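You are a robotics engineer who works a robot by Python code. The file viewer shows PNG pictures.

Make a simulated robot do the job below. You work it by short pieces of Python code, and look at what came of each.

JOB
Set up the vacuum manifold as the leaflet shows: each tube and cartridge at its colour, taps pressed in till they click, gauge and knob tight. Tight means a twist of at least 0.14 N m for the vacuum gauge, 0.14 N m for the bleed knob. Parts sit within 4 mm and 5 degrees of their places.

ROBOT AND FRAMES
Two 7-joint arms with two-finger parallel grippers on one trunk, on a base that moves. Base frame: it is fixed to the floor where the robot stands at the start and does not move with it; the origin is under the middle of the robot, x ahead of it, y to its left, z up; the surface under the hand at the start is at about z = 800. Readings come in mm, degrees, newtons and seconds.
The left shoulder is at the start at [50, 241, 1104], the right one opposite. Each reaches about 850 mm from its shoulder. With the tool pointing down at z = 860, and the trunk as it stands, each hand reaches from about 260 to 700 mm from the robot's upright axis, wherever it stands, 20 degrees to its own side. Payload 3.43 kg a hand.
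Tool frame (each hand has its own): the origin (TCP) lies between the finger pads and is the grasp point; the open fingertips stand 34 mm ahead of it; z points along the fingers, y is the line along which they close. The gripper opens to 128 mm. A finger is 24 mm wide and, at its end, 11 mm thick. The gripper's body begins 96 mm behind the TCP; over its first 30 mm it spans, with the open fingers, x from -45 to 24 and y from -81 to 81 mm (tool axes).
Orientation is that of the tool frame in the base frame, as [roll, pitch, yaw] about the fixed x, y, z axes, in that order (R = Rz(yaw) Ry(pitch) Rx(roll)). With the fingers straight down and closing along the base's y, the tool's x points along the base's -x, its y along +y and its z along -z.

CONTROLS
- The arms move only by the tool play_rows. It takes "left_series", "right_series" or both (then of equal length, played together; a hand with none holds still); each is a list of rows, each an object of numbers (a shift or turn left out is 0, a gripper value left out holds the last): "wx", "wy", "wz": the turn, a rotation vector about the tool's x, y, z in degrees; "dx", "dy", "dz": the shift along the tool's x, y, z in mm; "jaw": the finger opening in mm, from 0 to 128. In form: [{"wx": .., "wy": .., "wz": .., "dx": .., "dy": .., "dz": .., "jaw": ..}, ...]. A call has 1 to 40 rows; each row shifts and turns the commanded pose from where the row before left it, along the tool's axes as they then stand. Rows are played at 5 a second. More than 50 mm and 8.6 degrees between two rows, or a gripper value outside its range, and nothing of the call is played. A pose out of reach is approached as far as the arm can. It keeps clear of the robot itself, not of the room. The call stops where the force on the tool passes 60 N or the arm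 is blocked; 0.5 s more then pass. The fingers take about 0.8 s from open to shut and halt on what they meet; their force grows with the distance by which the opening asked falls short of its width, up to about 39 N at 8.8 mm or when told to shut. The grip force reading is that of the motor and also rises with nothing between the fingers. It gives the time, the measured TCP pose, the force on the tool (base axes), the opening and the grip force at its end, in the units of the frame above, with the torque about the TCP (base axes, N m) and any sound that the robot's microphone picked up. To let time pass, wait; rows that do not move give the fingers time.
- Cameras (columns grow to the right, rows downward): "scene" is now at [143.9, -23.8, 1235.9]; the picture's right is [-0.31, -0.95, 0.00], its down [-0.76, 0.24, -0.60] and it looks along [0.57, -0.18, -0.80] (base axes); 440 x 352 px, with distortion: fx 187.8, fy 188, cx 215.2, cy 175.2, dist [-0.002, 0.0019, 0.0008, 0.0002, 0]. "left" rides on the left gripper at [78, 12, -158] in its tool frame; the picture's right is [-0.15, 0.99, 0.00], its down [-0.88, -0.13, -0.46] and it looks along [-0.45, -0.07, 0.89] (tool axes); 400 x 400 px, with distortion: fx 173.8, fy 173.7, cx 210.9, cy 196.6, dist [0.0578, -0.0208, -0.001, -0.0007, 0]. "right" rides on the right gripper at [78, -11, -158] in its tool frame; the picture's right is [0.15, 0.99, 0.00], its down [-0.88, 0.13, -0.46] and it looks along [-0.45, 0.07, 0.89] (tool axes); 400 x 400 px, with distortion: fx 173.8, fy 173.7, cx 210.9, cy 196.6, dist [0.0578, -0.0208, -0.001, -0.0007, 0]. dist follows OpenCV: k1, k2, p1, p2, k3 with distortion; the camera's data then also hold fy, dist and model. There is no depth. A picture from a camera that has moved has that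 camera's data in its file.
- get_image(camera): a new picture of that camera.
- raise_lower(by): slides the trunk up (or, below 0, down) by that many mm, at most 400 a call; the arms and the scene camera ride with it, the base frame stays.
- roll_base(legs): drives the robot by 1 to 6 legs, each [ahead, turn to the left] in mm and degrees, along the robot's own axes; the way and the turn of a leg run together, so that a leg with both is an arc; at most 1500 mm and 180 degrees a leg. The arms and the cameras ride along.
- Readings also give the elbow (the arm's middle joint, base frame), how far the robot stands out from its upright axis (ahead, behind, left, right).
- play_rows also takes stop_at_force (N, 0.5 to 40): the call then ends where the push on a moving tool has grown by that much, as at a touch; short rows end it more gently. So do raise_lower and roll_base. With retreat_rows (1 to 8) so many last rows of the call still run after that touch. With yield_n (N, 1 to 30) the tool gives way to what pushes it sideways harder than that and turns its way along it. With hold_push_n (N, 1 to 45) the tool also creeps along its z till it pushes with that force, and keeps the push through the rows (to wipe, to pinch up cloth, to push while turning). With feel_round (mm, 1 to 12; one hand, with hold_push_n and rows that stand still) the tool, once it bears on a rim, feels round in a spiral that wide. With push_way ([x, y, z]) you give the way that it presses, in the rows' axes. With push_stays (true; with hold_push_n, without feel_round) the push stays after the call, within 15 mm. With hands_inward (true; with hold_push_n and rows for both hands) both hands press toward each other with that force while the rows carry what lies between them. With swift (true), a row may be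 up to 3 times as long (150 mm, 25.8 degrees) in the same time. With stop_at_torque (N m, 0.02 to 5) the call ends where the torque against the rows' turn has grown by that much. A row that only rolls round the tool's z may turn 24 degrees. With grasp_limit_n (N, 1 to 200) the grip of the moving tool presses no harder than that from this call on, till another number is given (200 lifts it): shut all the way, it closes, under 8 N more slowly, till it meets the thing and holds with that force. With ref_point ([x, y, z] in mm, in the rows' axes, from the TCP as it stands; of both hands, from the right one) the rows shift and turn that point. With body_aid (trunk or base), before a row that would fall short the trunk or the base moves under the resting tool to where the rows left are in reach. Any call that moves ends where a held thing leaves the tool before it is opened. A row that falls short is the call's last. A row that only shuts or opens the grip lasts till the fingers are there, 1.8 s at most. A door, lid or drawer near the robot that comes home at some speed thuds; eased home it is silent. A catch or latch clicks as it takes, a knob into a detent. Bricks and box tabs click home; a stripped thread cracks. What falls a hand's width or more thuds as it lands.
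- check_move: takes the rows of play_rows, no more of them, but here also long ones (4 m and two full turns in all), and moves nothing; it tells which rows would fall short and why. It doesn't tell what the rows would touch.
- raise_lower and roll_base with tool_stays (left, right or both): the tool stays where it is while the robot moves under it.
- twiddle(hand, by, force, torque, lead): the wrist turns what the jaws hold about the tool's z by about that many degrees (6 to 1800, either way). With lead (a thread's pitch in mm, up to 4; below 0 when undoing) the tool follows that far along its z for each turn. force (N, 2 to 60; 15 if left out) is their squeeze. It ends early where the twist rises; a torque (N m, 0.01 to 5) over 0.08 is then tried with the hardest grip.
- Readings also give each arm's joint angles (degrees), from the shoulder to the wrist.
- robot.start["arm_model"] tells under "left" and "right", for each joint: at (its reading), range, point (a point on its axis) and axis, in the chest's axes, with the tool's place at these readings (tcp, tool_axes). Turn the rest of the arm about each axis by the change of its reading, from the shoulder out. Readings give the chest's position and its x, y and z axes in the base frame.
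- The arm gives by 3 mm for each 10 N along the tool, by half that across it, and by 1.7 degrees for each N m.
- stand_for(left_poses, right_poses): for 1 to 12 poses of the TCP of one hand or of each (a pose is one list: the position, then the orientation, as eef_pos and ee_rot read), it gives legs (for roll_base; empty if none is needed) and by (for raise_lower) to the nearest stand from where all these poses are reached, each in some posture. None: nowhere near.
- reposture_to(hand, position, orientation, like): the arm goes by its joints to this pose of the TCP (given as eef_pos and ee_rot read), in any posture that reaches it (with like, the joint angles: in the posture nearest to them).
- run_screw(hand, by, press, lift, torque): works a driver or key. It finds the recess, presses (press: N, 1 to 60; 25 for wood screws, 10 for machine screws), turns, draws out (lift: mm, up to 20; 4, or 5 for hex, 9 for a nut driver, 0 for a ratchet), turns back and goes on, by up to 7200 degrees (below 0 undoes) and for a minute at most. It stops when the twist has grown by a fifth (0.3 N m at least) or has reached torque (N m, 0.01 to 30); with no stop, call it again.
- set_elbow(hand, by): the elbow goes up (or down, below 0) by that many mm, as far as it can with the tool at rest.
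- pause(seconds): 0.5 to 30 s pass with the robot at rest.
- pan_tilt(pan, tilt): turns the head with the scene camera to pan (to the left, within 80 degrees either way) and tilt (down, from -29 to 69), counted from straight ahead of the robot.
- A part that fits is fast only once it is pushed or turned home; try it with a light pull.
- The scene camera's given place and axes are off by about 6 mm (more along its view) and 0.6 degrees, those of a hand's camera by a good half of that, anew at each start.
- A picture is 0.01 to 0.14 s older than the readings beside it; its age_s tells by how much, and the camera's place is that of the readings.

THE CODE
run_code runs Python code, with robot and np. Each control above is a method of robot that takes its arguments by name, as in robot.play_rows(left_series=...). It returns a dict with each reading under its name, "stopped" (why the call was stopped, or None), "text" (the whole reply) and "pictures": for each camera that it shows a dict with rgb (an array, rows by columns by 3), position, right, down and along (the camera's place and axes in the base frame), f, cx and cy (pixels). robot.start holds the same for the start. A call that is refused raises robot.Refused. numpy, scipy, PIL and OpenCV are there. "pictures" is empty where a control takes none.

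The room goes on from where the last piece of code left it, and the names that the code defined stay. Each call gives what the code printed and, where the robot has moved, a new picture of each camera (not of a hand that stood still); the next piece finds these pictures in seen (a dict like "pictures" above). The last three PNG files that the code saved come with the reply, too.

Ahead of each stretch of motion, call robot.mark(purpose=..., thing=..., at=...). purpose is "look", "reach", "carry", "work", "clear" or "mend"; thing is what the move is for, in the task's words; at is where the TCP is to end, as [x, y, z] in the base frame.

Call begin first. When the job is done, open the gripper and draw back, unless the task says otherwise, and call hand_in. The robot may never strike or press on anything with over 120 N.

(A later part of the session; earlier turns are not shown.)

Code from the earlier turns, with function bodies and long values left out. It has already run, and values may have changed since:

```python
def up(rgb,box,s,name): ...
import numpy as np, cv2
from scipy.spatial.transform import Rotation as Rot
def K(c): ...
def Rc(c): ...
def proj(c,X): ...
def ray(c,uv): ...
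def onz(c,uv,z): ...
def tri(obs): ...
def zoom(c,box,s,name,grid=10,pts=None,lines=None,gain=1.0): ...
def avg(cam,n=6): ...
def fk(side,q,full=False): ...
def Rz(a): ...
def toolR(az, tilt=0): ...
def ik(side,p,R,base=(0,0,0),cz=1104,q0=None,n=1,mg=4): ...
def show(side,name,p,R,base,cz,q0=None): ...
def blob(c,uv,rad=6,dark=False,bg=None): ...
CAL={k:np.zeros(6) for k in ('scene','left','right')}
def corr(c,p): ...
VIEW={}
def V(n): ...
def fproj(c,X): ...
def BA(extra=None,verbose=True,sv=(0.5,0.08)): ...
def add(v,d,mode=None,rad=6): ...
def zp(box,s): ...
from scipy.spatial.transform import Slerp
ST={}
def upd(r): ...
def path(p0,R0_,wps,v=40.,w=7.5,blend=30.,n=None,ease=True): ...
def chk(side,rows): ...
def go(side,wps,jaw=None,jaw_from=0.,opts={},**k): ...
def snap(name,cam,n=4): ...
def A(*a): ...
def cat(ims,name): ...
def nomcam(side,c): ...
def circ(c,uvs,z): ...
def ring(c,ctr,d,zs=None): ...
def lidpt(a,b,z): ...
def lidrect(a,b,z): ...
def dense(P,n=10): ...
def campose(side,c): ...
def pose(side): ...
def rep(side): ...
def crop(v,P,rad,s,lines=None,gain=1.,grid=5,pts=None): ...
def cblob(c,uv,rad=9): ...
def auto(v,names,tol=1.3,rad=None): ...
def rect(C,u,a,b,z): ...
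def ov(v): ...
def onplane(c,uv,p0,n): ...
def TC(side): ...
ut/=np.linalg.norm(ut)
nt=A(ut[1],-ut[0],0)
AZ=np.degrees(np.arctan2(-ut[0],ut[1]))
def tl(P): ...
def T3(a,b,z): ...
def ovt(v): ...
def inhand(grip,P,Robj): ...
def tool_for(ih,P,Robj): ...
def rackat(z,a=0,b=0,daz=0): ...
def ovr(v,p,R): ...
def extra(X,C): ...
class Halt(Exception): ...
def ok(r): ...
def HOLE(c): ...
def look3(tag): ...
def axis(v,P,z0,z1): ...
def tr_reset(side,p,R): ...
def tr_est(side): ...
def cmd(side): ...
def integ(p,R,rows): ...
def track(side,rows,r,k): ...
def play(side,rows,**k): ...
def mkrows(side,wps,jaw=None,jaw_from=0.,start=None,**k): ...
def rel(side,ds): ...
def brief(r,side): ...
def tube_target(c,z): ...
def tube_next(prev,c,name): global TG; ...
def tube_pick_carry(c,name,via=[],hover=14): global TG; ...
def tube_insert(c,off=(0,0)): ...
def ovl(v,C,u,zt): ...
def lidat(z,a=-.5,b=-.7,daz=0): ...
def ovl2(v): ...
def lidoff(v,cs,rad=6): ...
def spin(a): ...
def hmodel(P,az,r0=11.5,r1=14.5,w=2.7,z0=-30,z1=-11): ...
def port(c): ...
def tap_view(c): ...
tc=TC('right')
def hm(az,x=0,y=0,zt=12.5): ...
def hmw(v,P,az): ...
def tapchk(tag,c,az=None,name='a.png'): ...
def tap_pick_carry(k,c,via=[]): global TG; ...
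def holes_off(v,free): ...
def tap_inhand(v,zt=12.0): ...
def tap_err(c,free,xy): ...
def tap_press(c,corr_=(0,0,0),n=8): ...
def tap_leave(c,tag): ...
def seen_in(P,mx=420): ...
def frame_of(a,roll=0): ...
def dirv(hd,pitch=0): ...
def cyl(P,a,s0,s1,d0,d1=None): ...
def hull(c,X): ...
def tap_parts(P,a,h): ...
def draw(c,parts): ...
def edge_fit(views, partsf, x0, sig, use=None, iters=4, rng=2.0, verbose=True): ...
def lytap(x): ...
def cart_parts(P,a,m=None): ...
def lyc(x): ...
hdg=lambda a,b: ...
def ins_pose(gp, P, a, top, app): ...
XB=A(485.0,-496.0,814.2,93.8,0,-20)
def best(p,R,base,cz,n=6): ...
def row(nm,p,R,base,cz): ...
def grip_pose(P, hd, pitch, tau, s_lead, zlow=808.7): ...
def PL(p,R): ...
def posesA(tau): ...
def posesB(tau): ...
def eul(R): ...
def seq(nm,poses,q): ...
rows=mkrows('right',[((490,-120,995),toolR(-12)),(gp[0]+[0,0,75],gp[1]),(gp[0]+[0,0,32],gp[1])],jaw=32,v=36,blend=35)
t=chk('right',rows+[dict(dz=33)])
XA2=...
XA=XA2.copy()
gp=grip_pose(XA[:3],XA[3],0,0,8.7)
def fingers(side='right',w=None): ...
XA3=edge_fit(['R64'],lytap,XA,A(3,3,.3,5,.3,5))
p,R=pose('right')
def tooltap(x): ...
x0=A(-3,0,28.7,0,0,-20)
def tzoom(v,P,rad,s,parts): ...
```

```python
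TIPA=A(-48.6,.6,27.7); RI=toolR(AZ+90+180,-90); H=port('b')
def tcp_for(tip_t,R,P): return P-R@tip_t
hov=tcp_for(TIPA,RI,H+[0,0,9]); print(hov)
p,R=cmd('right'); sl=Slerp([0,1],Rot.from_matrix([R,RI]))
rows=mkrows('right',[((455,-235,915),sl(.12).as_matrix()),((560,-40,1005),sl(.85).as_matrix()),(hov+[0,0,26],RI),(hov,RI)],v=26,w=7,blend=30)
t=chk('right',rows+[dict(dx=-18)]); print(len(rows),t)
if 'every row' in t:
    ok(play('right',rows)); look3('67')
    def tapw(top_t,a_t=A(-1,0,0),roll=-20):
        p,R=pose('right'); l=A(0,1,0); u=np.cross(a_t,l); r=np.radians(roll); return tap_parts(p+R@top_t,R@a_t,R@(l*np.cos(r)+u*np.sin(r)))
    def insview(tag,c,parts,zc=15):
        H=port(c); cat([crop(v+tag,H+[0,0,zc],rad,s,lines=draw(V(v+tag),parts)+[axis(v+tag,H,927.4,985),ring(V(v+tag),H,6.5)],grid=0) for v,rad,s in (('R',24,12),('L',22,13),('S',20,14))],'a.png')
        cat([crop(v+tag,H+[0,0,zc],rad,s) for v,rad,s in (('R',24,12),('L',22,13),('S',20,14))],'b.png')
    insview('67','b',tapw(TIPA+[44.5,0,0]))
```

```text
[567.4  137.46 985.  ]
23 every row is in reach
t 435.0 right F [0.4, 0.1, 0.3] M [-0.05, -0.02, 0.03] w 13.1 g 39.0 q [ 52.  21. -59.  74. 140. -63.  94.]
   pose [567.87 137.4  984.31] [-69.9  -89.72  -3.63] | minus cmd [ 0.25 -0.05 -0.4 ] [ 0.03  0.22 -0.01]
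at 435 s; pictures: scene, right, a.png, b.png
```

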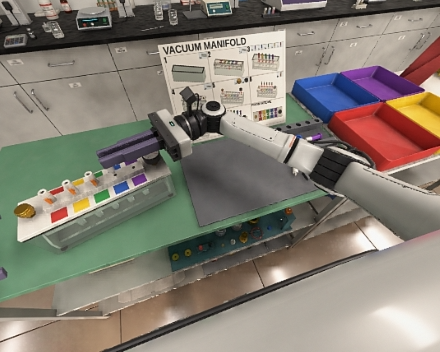

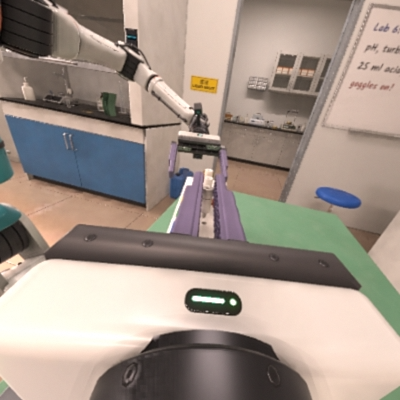

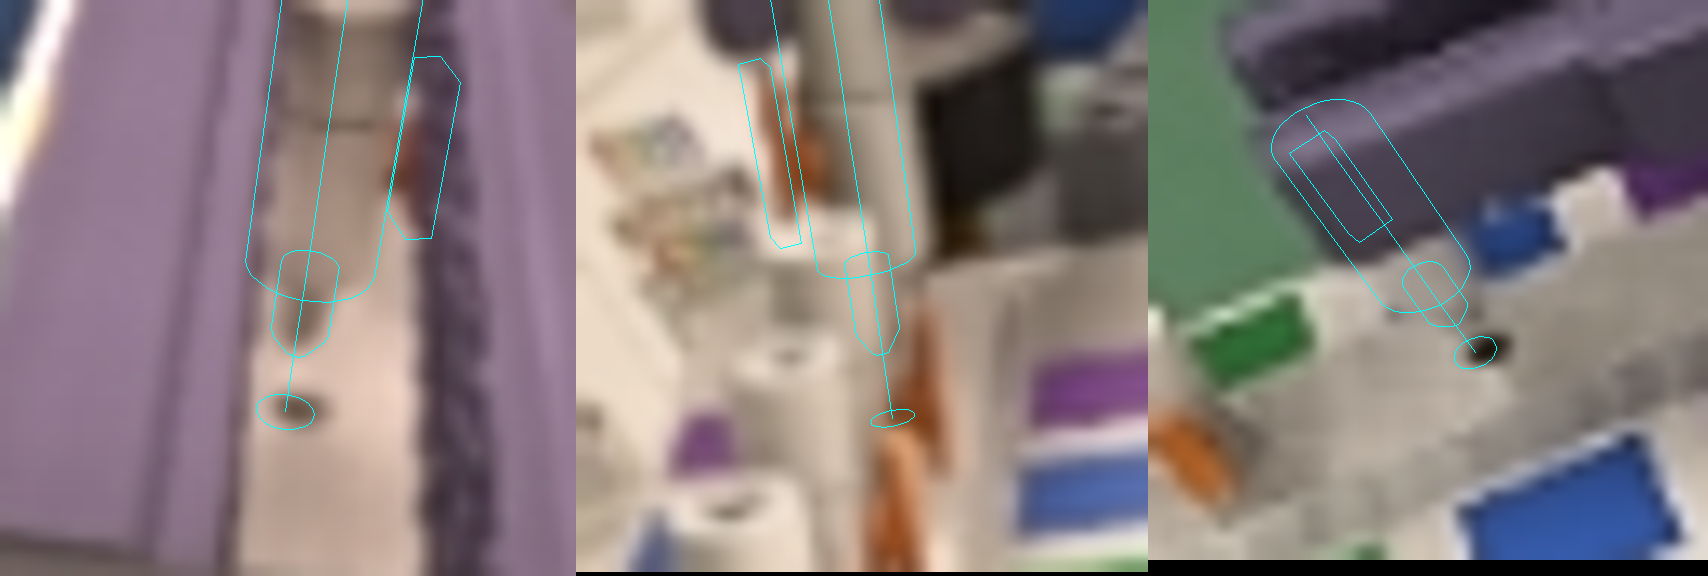

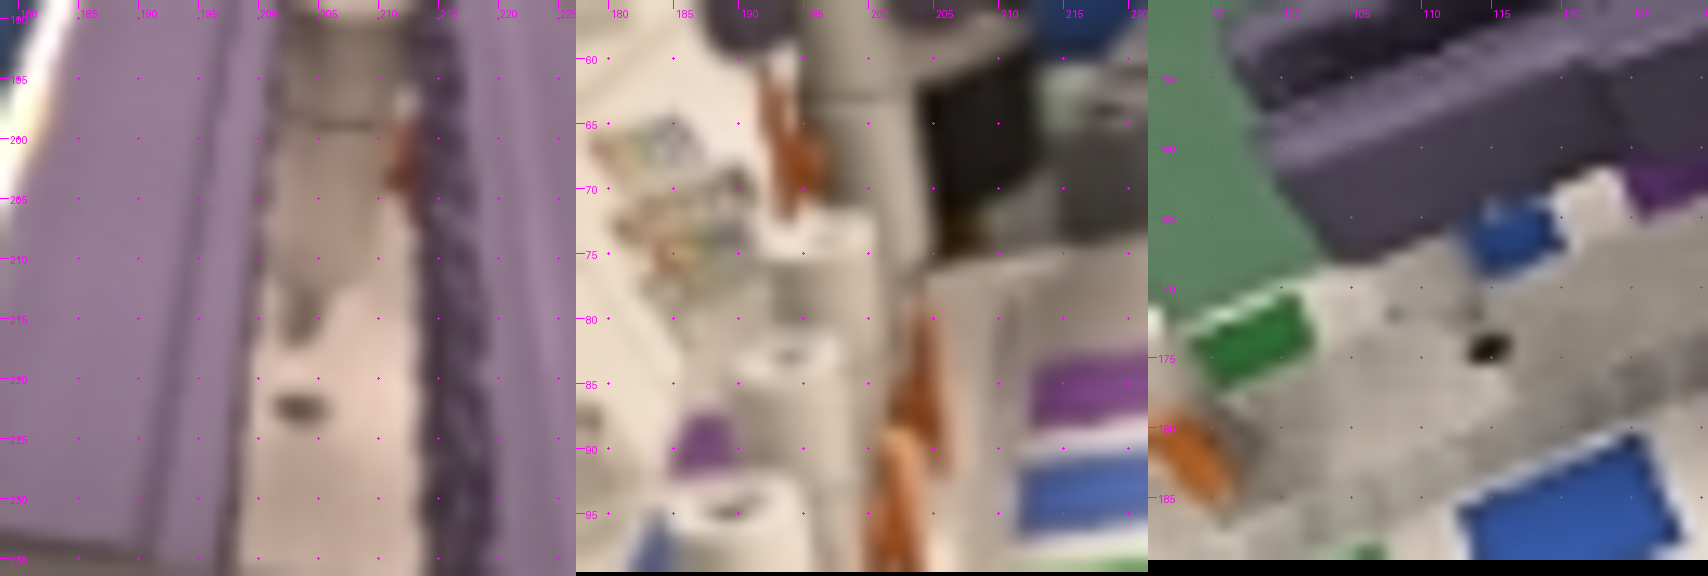

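```python
def stretch(v,P,rad,s,lo,hi,lines=None,grid=5):
    u,w=proj(V(v),P)[0]; u=int(u);w=int(w); g=np.clip((VIEW[v][1]['rgb'].astype(float)-lo)*255/(hi-lo),0,255).astype(np.uint8)
    return zoom(g,(u-rad,w-rad,u+rad,w+rad),s,'/tmp/t.bmp',grid=grid,lines=lines)
snap('S67','scene',16); snap('R67','right',10)
H=port('b'); parts=tapw(TIPA+[44.5,0,0])
cat([stretch('S67',H+[0,0,8],12,24,120,220),stretch('S67',H+[0,0,8],12,24,120,220,draw(V('S67'),parts)+[ring(V('S67'),H,6.5)],0),stretch('R67',H+[0,0,8],12,24,90,240)],'a.png')
uv=blob(VIEW['R67'][1],(203.4,222.5),4,dark=True); print(uv,onz(V('R67'),uv,927.4)-H)
uv=blob(VIEW['S67'][1],(114.8,174.4),4,dark=True); print(uv,onz(V('S67'),uv,927.4)-H)
```

```text
[203.46 222.66] [1.32 1.08 0.  ]
[114.89 174.43] [ 0.19 -2.16  0.  ]
at 435 s; pictures: a.png
```

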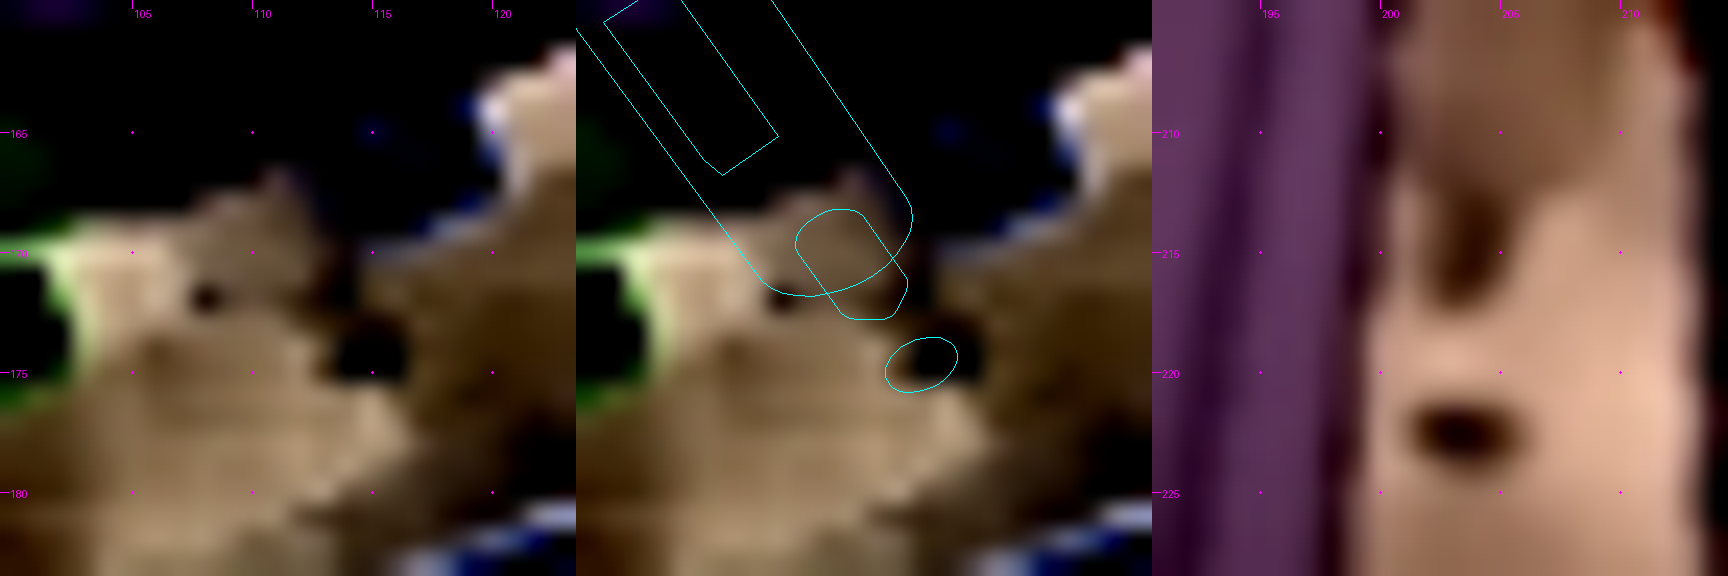

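```python
rows=rel('right',[1.5*nt+[0,0,-3],[0,0,-3],[0,0,-2]]+[[0,0,-1.5]]*5)
r=play('right',rows,stop_at_force=2.5); look3('68'); insview('68','b',tapw(TIPA+[44.5,0,0]))
p,R=pose('right'); print('tip',p+R@TIPA)
```

```text
t 436.9 right F [0.3, 0.2, -0.1] M [0.02, 0.01, -0.03] w 13.1 g 38.8 q [ 52.  20. -58.  71. 140. -64.  92.]
   pose [569.8  138.67 969.2 ] [-76.05 -89.8    2.5 ] | minus cmd [0.57 0.69 0.03] [ 0.01  0.13 -0.01]
tip [562.35 165.4  920.62]
at 437 s; pictures: scene, right, a.png, b.png
```

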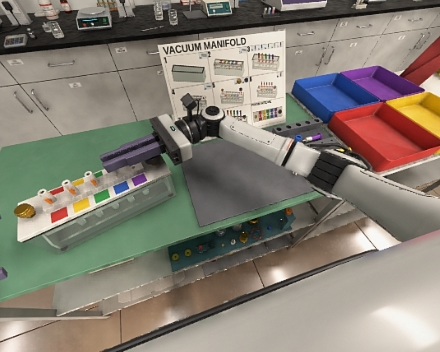

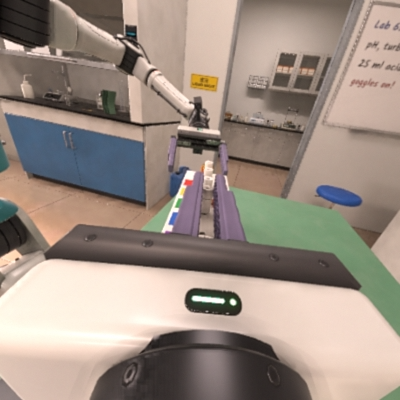

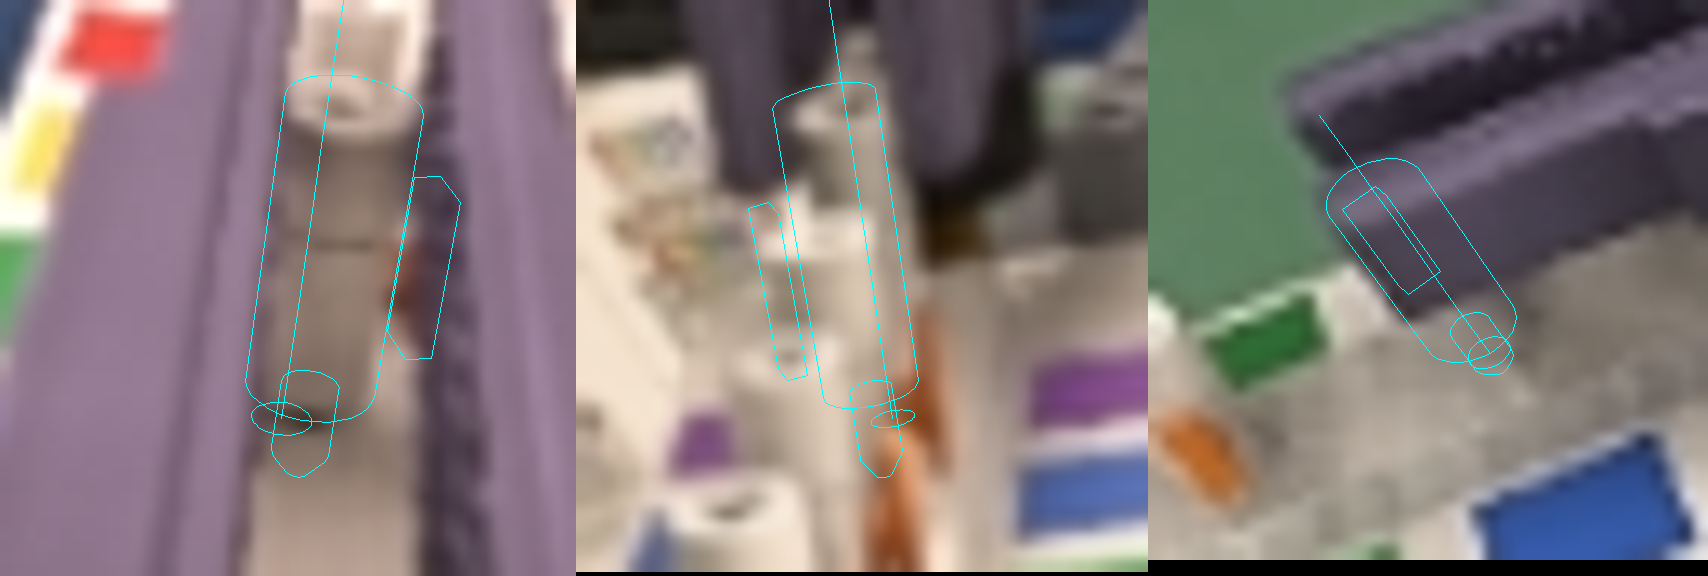

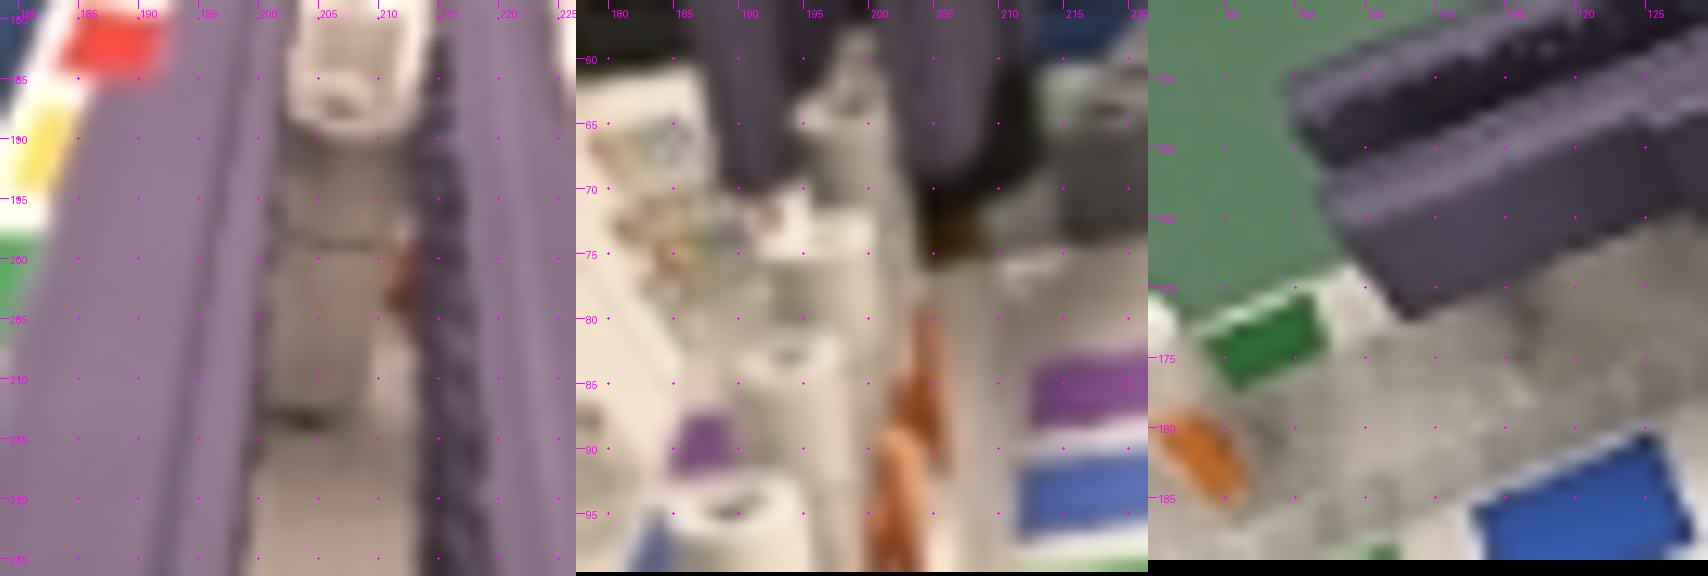

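```python
def lowest(rows,side='right',w=30):
    p,R=cmd(side); out=[]
    for r_ in rows:
        p,R=integ(p,R,[r_]); out.append(min((p+R@A(x,y,34))[2] for x in(-12,12) for y in(-w/2-11,w/2+11)))
    return np.round(out)
def upright_rows(c,az1,ztop=1008):
    H=port(c)+[1,.3,0]; p,R=cmd('right'); az0=AZ-90
    wps=[(p+[0,0,24],R)]
    for s in (.25,.5,.75,1): 
        Q=toolR(az0+(az1-az0)*s,-90*(1-s)); P=A(H[0],H[1],0)-A(*(Q[:,2]*27)[:2],0); P[2]=p[2]+24+(ztop-p[2]-24)*min(1,s*1.6); wps.append((P,Q))
    return mkrows('right',wps,v=20,w=8.0,blend=8)
H=port('b'); rows=[dict(jaw=28),dict()]+upright_rows('b',37); print(len(rows),lowest(rows)); t=chk('right',rows); print(t)
if 'every row' in t:
    robot.mark(purpose='reach',thing='tap',at=[561,164,975])
    ok(play('right',rows)); look3('69'); tapchk('69','b',az=37-180)
```

```text
23 [957. 957. 964. 978. 979. 978. 976. 975. 974. 973. 973. 972. 972. 972. 971. 971. 971. 972. 972. 972. 973. 973. 974.]
right hand would fall short: row 10, 11, 12, 13, 14, 15, 16, 17 (row 10: the arm is stretched; short by 2.0 mm and 5.0 degrees; another posture of the arm reaches the last pose; with body_aid the robot looks for a place from which the rows are in reach)
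at 437 s; pictures: scene
```

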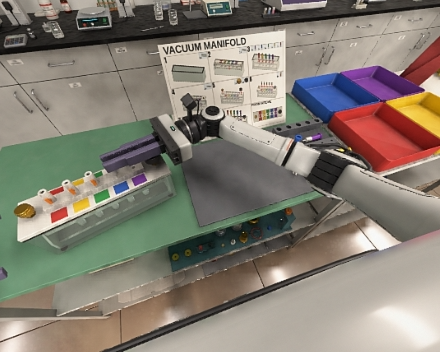

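```python
def upright_rows(c,az1,ztop=1008):
    H=port(c)+[1,.3,0]; p,R=cmd('right'); az0=AZ-90
    wps=[(p+[0,0,26],R)]
    for s in (.25,.5,.75,1): 
        Q=toolR(az0,-90*(1-s))@Rz(-(az1-az0)*s**1.5); P=A(H[0],H[1],0)-A(*(Q[:,2]*27)[:2],0); P[2]=p[2]+26+(ztop+5*np.sin(np.pi*s)-p[2]-26)*min(1,s*2); wps.append((P,Q))
    return mkrows('right',wps,v=20,w=8.0,blend=8)
rows=[dict(jaw=28),dict()]+upright_rows('b',37); print(len(rows),lowest(rows)); t=chk('right',rows); print(t)
if 'every row' in t:
    robot.mark(purpose='reach',thing='tap',at=[561,164,975])
    ok(play('right',rows)); look3('69'); tapchk('69','b',az=37-180)
```

```text
24 [957. 957. 964. 978. 981. 978. 975. 973. 972. 971. 970. 971. 970. 969. 968. 968. 969. 970. 970. 971. 972. 973. 974. 974.]
every row is in reach
t 442.6 right F [0.3, 0.2, 0.2] M [-0.01, 0.01, 0.02] w 27.9 g 0.0 q [100. -10. -85.  61.  97. -97.  37.]
   pose [ 561.33  164.45 1008.22] [ 179.93    0.3  -143.12] | minus cmd [ 0.16 -0.    0.11] [ 0.22 -0.18 -0.11]
at 443 s; pictures: scene, right, a.png
```

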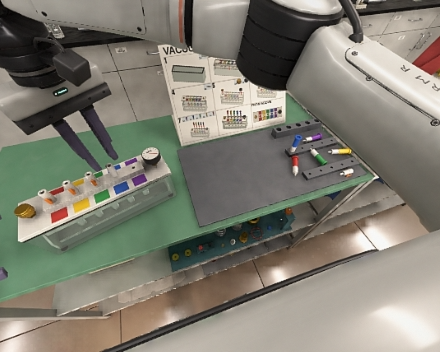

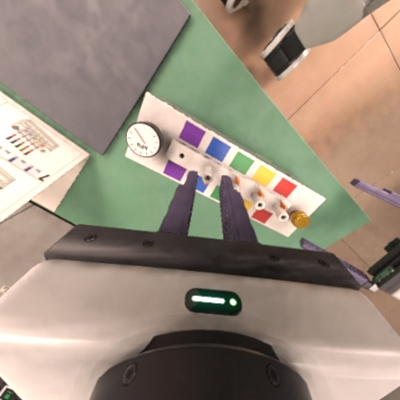

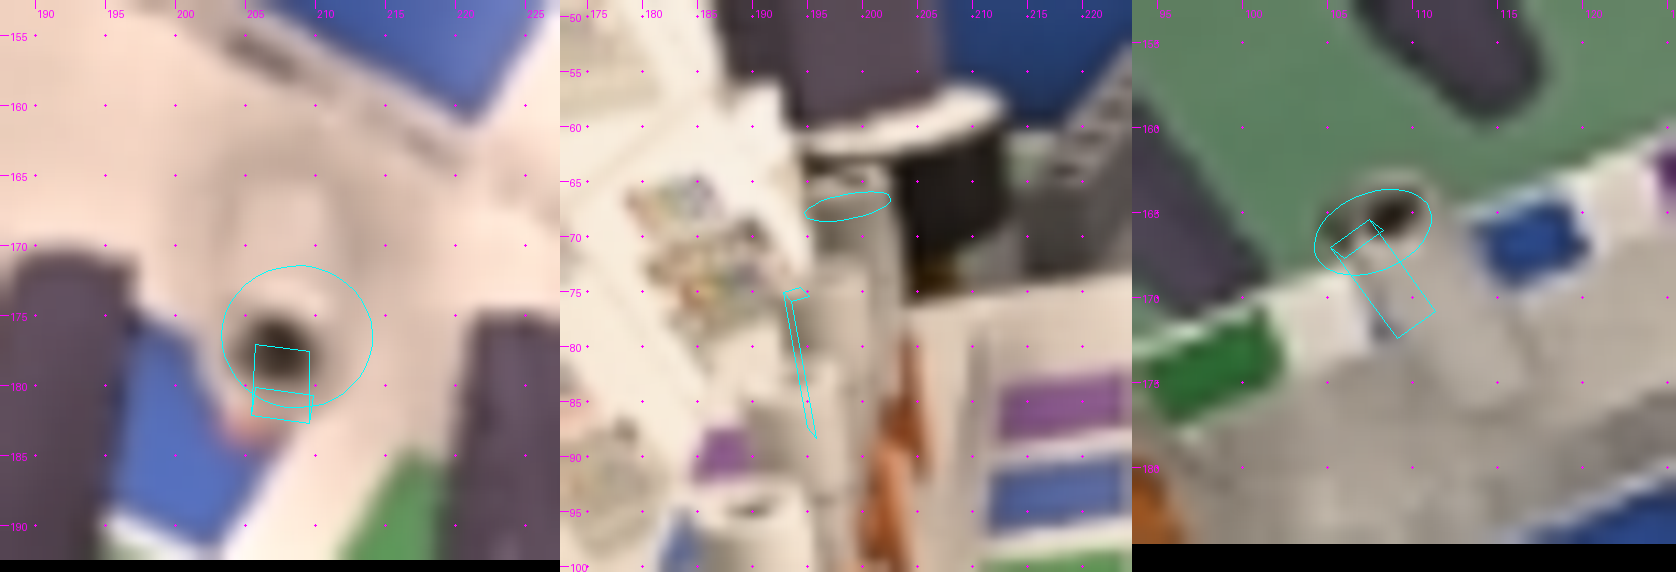

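```python
c=V('R69'); uv=blob(VIEW['R69'][1],(207.2,177.6),4,dark=True); Pk=onz(c,uv,961.5); print(uv,Pk,Pk-port('b'))
for x in 'gy':
    uv=blob(VIEW['R69'][1],proj(c,A(*port(x)[:2],958))[0],4,dark=True); print(x,onz(c,uv,958.5)-port(x))
print(holes_off('R69','p'))
hb=onz(c,(204.8,183.0),951); print('handle az',hdg(Pk,hb))
g=A(Pk[0]-.2,Pk[1],976)
ok(play('right',mkrows('right',[(g,toolR(31))],v=12),stop_at_force=4)); look3('70')
u,w=proj(tc,A(0,0,25))[0]; u=int(u);w=int(w)
cat([zoom(VIEW['R70'][1],(u-20,w-16,u+20,w+24),14,'/tmp/t.bmp',grid=0,lines=L) for L in (None,hm(180,0,0,13.5))],'a.png')
```

```text
[207.43 177.58] [561.54 163.28 961.5 ] [ 1.42 -0.92 34.1 ]
g [ 1.5   6.28 31.1 ]
y [ 1.77 -0.2  31.1 ]
[[ 1.92 -0.93  0.  ]]
handle az 27.552913886946946
t 444.3 right F [0.3, -0.6, -0.2] M [-0.02, 0.0, 0.0] w 27.9 g 0.0 q [ 98.  -9. -89.  63.  97. -94.  43.]
   pose [561.02 162.75 975.06] [-179.83   -0.08 -149.16] | minus cmd [-0.3  -0.48 -0.75] [-0.16 -0.01 -0.15]
at 444 s; pictures: scene, right, a.png
```

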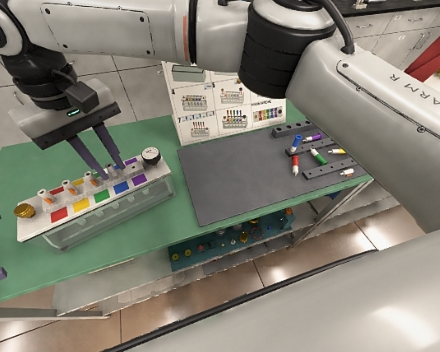

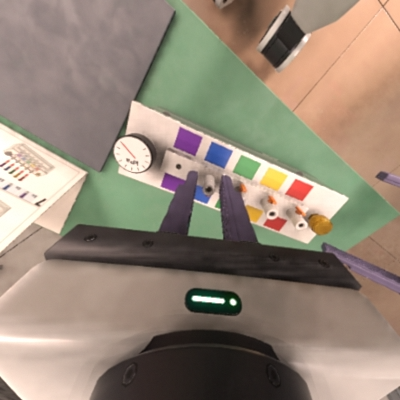

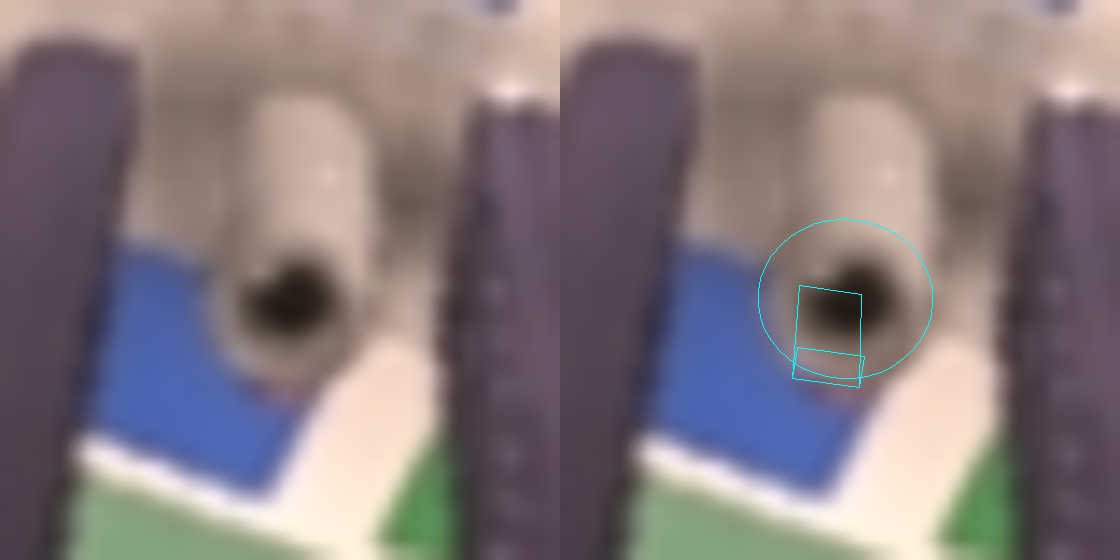

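```python
H=port('b'); robot.mark(purpose='work',thing='tap',at=[561,163,971])
ok(play('right',[dict(dy=.4,jaw=19),dict(jaw=0)]))
print(chk('right',spin(-165.5)))
r=play('right',spin(-165.5),stop_at_torque=.12); look3('71'); snap('S71','scene',12)
def handle_uv(v,P):
    c=VIEW[v][1]; u,w=proj(V(v),P)[0]; rgb=c['rgb'].astype(float); x0,y0=int(u)-6,int(w)-6; S=rgb[y0:y0+13,x0:x0+13]; o=np.maximum(S[...,0]-S[...,2]-35,0)*(S[...,1]>S[...,2]); yy,xx=np.mgrid[:13,:13]
    return A((o*xx).sum()/o.sum()+x0,(o*yy).sum()/o.sum()+y0),o.sum()
for x in 'rygb':
    P=A(*port(x)[:2],939+(3 if x=='b' else 0))-11.5*nt; uv,s=handle_uv('S71',P); Q=onplane(V('S71'),uv,P,nt); print(x,uv.round(2),int(s),'u off',((Q-P)@ut).round(2),'z off',(Q-P)[2].round(2))
zoom(VIEW['S71'][1],(30,150,140,215),14,'a.png',grid=10)
u,w=proj(tc,A(0,0,25))[0]; u=int(u);w=int(w)
cat([zoom(VIEW['R71'][1],(u-20,w-16,u+20,w+24),14,'/tmp/t.bmp',grid=0,lines=L) for L in (None,hm(180,0,0,13.5))],'b.png')
```

```text
t 445.5 right F [-0.4, -0.3, -0.3] M [-0.03, 0.0, -0.02] w 13.1 g 39.2 q [ 98. -10. -89.  62.  97. -94.  43.]
   pose [560.74 163.32 977.05] [-179.84   -0.09 -149.09] | minus cmd [-0.34 -0.23  1.07] [-0.17  0.   -0.09]
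every row is in reach
t 447.7 right F [1.5, -0.1, -0.9] M [-0.03, -0.1, -0.02] w 13.1 g 39.3 q [  96.  -10.  -86.   63.   93.  -96. -122.]
   pose [559.93 163.39 976.96] [179.8   -0.51  16.26] | minus cmd [-1.03 -0.13  0.85] [-0.03 -0.48 -0.23]
r [ 47.73 200.28] 3681 u off -1.54 z off 3.93
y [ 71.62 190.84] 2752 u off -2.29 z off 2.96
g [ 93.05 182.05] 2122 u off -2.04 z off 2.92
b [113.09 173.91] 956 u off -1.7 z off -0.36
at 448 s; pictures: scene, right, a.png, b.png
```

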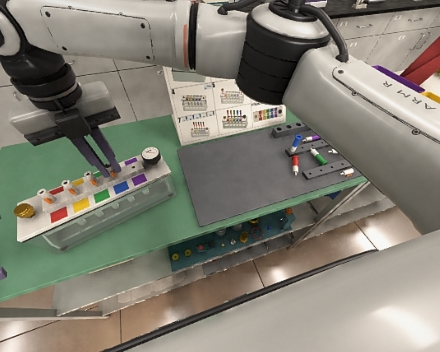

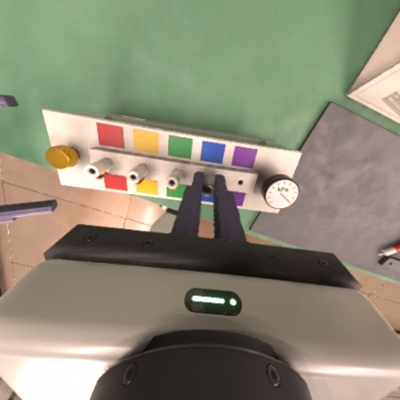

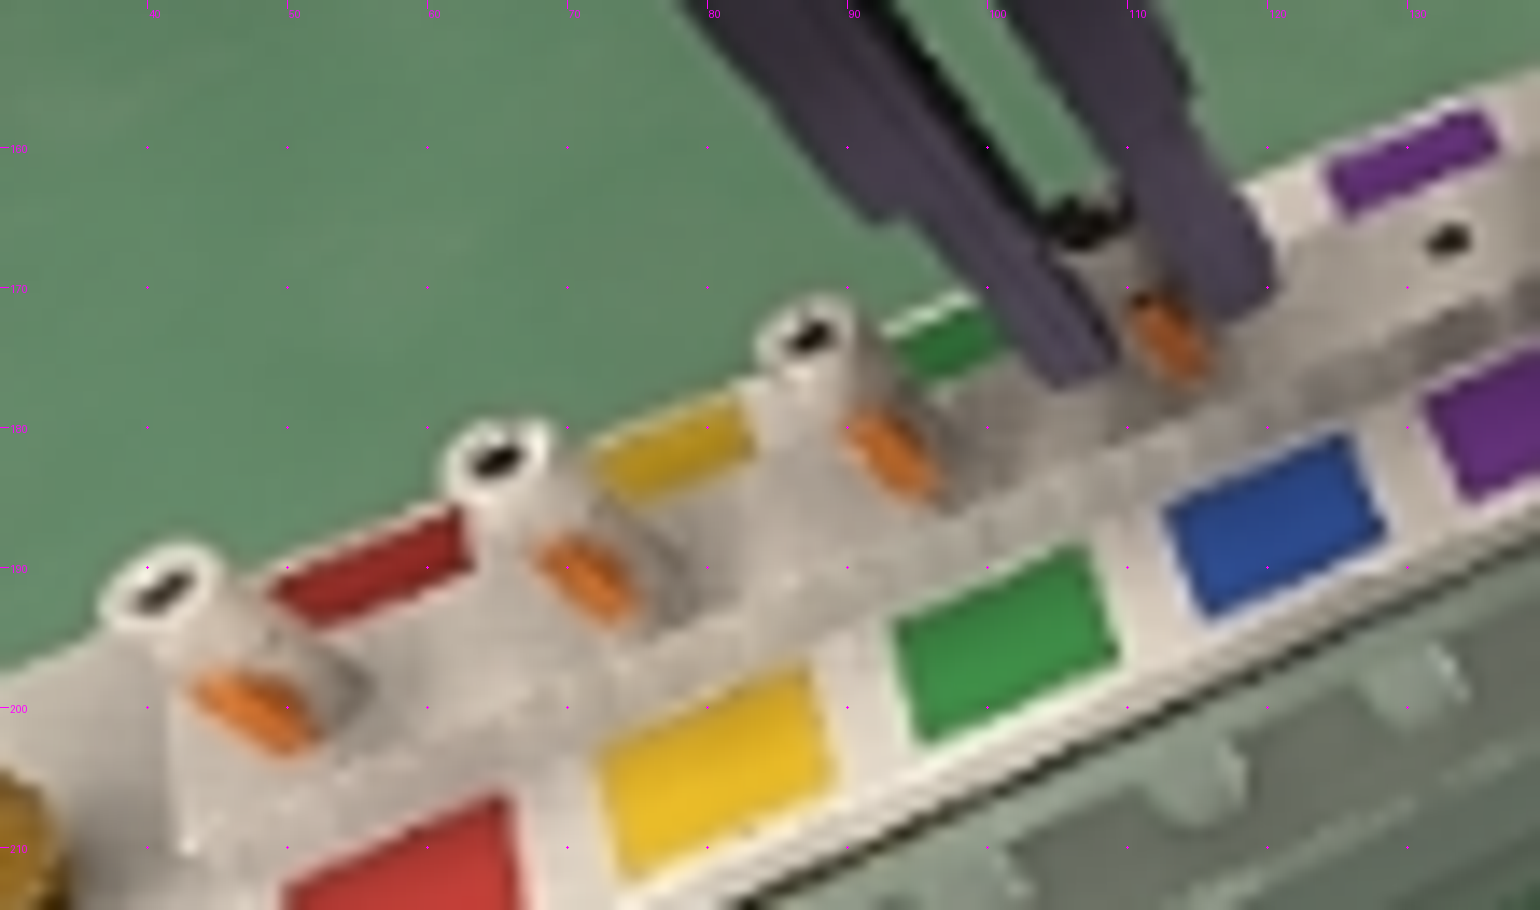

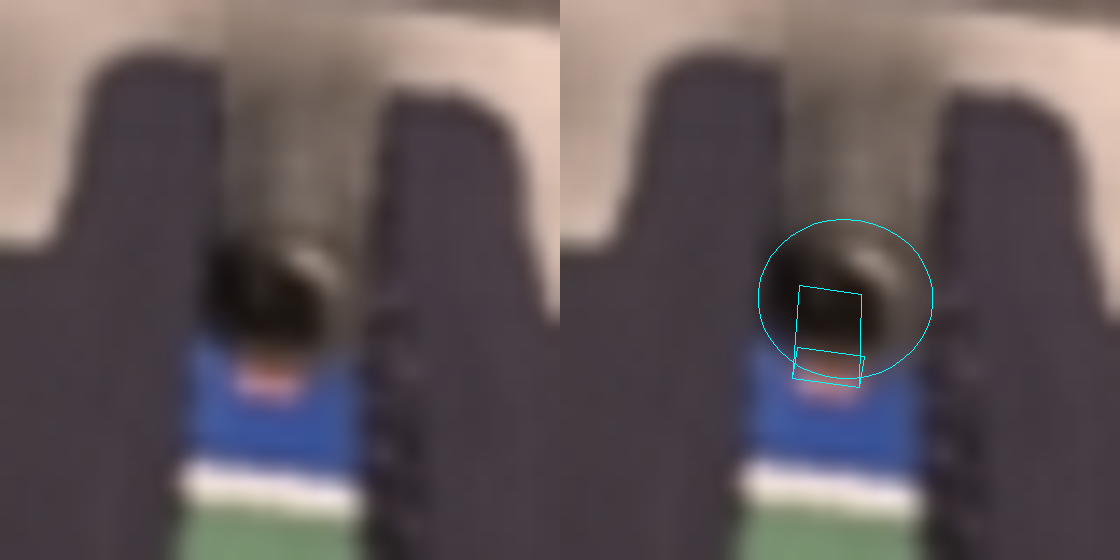

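```python
r=play('right',[dict(dz=1.5)]*6,stop_at_force=7)
```

```text
t 449.0 right F [2.4, -0.1, 0.8] M [-0.03, -0.04, 0.03] w 13.1 g 39.1 q [  95.  -10.  -86.   62.   93.  -96. -122.]
    heard: snap
    stopped in row 4 (right hand): the force on the tool changed by as much as was asked; the commanded pose now lies on the row's line, as far along as the tool got
   pose [561.97 162.96 975.71] [179.95  -0.08  16.42] | minus cmd [0. 0. 0.] [-0.01 -0.02 -0.06]
at 449 s; pictures: scene
```

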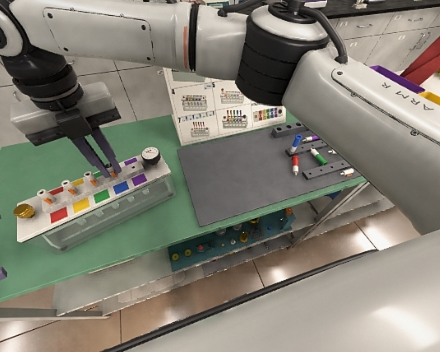

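```python
r=play('right',[dict(dz=-1.2),dict(),dict(),dict()])
if r['right_mean force'][2]>-1.5: raise Halt('pull')
H=port('b'); robot.mark(purpose='clear',thing='tap',at=[561,163,1010])
ok(play('right',[dict(dz=1.0,jaw=28)]+[dict()]+[dict(dz=-6),dict(dz=-12),dict(dz=-12),dict(dz=-6)])); look3('72')
aB=dirv(XB[3]); lB=dirv(XB[3]+90); RB=toolR(XB[3])
hv=XB[:3]+aB*15+lB*6; hv[2]=880
robot.mark(purpose='reach',thing='tap',at=[479,-500,843])
rows=mkrows('right',[((570,-40,1010),toolR(165)),((500,-420,950),RB),(hv+[0,0,25],RB),(hv,RB)],jaw=30,v=40,w=8,blend=40)
t=chk('right',rows+[dict(dz=38)]); print(len(rows),t)
if 'every row' in t:
    ok(play('right',rows)); look3('73')
    XB2=edge_fit(['R73'],lytap,XB,A(3,3,.3,5,.3,5))
    HE=A(*[[490.24,-348.69,817.7],[499.91,-538.89,817.7]])
    cat([crop('R73',A(*XB[:3])+aB*20,34,10,lines=L,grid=0) for L in (None,draw(V('R73'),lytap(XB2))+[proj(V('R73'),np.linspace(HE[0],HE[1],20))])],'a.png')
```

```text
t 449.9 right F [2.3, -0.5, 0.3] M [0.01, -0.06, 0.07] w 13.1 g 39.2 q [  95.  -10.  -86.   62.   93.  -96. -122.]
    right_mean force: [2.64, -0.38, 0.03]
   pose [561.86 162.98 975.65] [179.96  -0.04  16.4 ] | minus cmd [-0.06  0.01 -0.63] [-0.01  0.02 -0.08]
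Traceback (most recent call last):
  File "code125", line 2, in <module>
    if r['right_mean force'][2]>-1.5: raise Halt('pull')
                                      ^^^^^^^^^^^^^^^^^^
Halt: pull
at 450 s; pictures: scene
```

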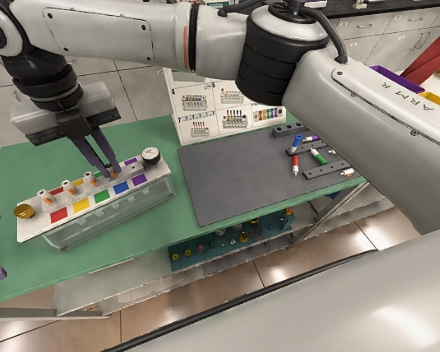

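```python
r=play('right',[dict(dz=-1.1),dict(),dict(),dict()])
```

```text
t 450.8 right F [-0.3, -0.4, -1.0] M [0.05, 0.02, 0.02] w 13.1 g 39.2 q [  96.  -10.  -85.   62.   93.  -96. -122.]
    right_mean force: [0.66, -0.13, -0.68]
    heard: pop
   pose [559.67 163.29 978.41] [-179.9    -0.05   16.37] | minus cmd [-1.5   0.22  0.69] [ 0.12  0.04 -0.11]
at 451 s; pictures: scene, right
```

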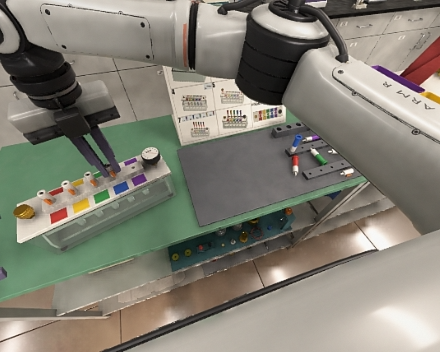

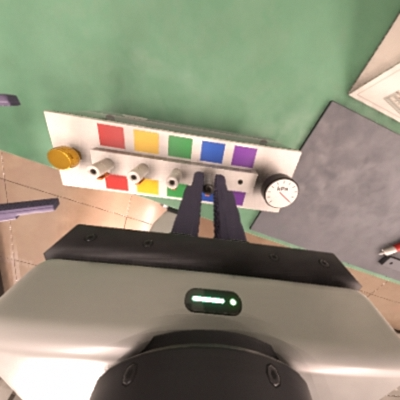

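```python
robot.mark(purpose='mend',thing='tap',at=[561,163,975])
ok(play('right',rel('right',[[0,0,3],[0,0,4],[.7,0,3.5]]))); look3('h')
d=holes_off('Rh','p'); p,R=pose('right'); e=port('b')+d[0]-(p+R@A(0,0,58)); print(d,e)
u,w=proj(tc,A(0,0,25))[0]; u=int(u);w=int(w)
cat([zoom(VIEW['Rh'][1],(u-20,w-20,u+20,w+20),14,'/tmp/t.bmp',grid=0,lines=hm(180,0,0,15)),crop('Sh',port('b')+[0,0,15],18,15)],'b.png')
```

```text
t 451.7 right F [-0.1, 0.0, 0.4] M [-0.02, 0.02, 0.0] w 13.1 g 39.0 q [  96.  -10.  -84.   62.   94.  -97. -122.]
   pose [561.03 162.87 988.23] [-179.95   -0.05   16.27] | minus cmd [-0.62 -0.15  0.  ] [ 0.07  0.02 -0.2 ]
[[ 0.05 -1.71  0.  ]] [-0.89 -0.45 -2.83]
at 452 s; pictures: scene, right, b.png
```

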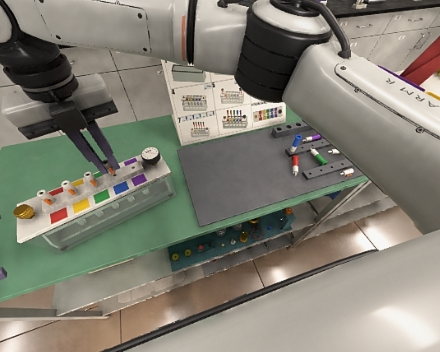

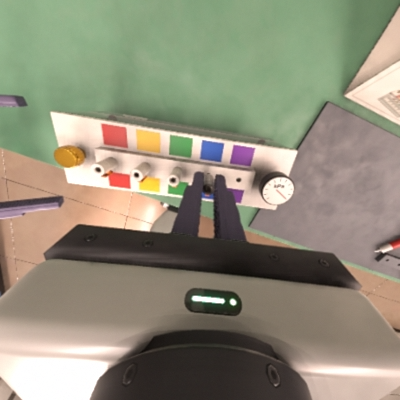

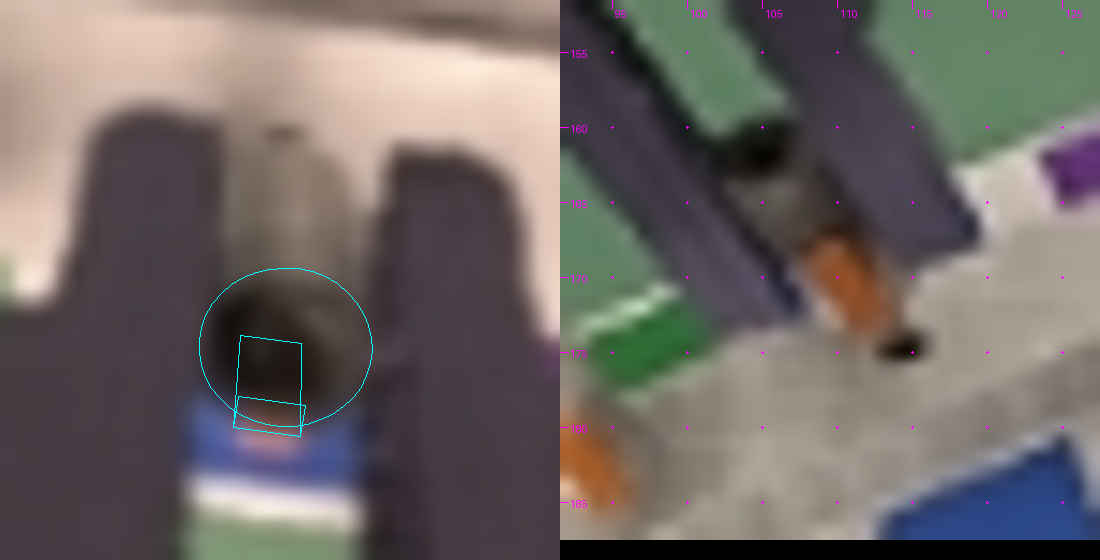

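```python
r=play('right',rel('right',[[-.2,-.2,-2]])+[dict(dz=2)]*9,stop_at_force=10)
if 'snap' not in r['text']: raise Halt('no snap')
def pull_check():
    r=play('right',rel('right',[[0,0,.35]]*5),stop_at_force=1.8)
    r2=upd(robot.pause(seconds=.5)); print('held pull',r2.get('right_mean force'),r2['right_force'],[l for l in r2['text'].split('\n') if 'heard' in l]); return r,r2
r,r2=pull_check()
```

```text
t 454.4 right F [0.5, 0.5, 0.5] M [-0.01, 0.02, 0.0] w 13.1 g 38.9 q [  95.  -10.  -85.   62.   92.  -96. -122.]
    heard: snap
    stopped in row 10 (right hand): the force on the tool changed by as much as was asked; the commanded pose now lies on the row's line, as far along as the tool got
   pose [561.56 164.33 975.51] [-179.99   -0.14   16.2 ] | minus cmd [ 0.  0. -0.] [ 0.07 -0.07 -0.25]
t 455.8 right F [-0.3, -0.6, 0.3] M [0.03, 0.0, 0.0] w 13.1 g 38.9 q [  95.  -10.  -85.   62.   92.  -96. -122.]
    stopped in row 5 (right hand): the force on the tool changed by as much as was asked; the commanded pose now lies on the row's line, as far along as the tool got
   pose [561.5  164.14 975.46] [179.98  -0.11  16.19] | minus cmd [ 0.  0. -0.] [ 0.02 -0.04 -0.23]
held pull [0.02, -0.03, 0.18] [-0.2, 0.3, 0.0] []
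at 456 s; pictures: scene, right
```

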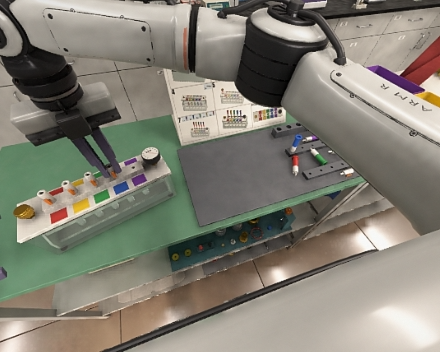

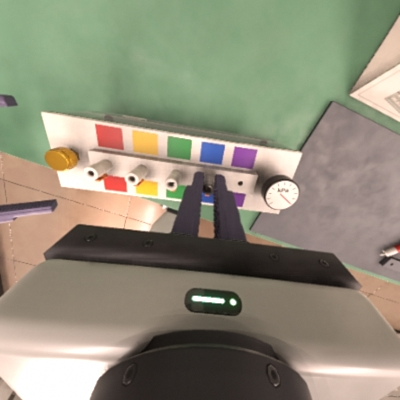

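```python
H=port('b'); robot.mark(purpose='clear',thing='tap',at=[561,163,1010])
ok(play('right',[dict(jaw=28)]+[dict()]+[dict(dz=-5),dict(dz=-11),dict(dz=-12),dict(dz=-6)])); look3('72')
aB=dirv(XB[3]); lB=dirv(XB[3]+90); RB=toolR(XB[3])
hv=XB[:3]+aB*15+lB*6; hv[2]=880
robot.mark(purpose='reach',thing='tap',at=[479,-500,843])
rows=mkrows('right',[((570,-40,1010),toolR(165)),((500,-420,950),RB),(hv+[0,0,25],RB),(hv,RB)],jaw=30,v=40,w=8,blend=40)
t=chk('right',rows+[dict(dz=38)]); print(len(rows),t)
if 'every row' in t:
    ok(play('right',rows)); look3('73')
    XB2=edge_fit(['R73'],lytap,XB,A(3,3,.3,5,.3,5))
    HE=A(*[[490.24,-348.69,817.7],[499.91,-538.89,817.7]])
    cat([crop('R73',A(*XB[:3])+aB*20,34,10,lines=L,grid=0) for L in (None,draw(V('R73'),lytap(XB2))+[proj(V('R73'),np.linspace(HE[0],HE[1],20))])],'a.png')
tapchk('72','b',name='b.png')
```

```text
t 458.1 right F [-0.1, -0.1, -0.5] M [0.03, 0.0, -0.01] w 28.3 g 0.1 q [  98.  -10.  -82.   60.   94.  -99. -123.]
   pose [ 562.35  162.67 1009.15] [-179.99    0.04   16.3 ] | minus cmd [ 0.44 -0.74 -0.15] [ 0.    0.09 -0.06]
20 every row is in reach
t 462.5 right F [-0.3, 0.9, -0.5] M [0.0, 0.02, 0.05] w 30.0 g 0.1 q [ 78.  92. -85.  99.  89. -84. -85.]
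   pose [ 477.73 -480.64  881.28] [179.91  -0.03 -85.83] | minus cmd [-0.18  0.57  0.61] [-0.    0.08  0.37]
[ 482.64 -493.04  814.1    93.86   -0.11  -22.73] n 65 rms 0.82
at 463 s; pictures: scene, right, a.png, b.png
```

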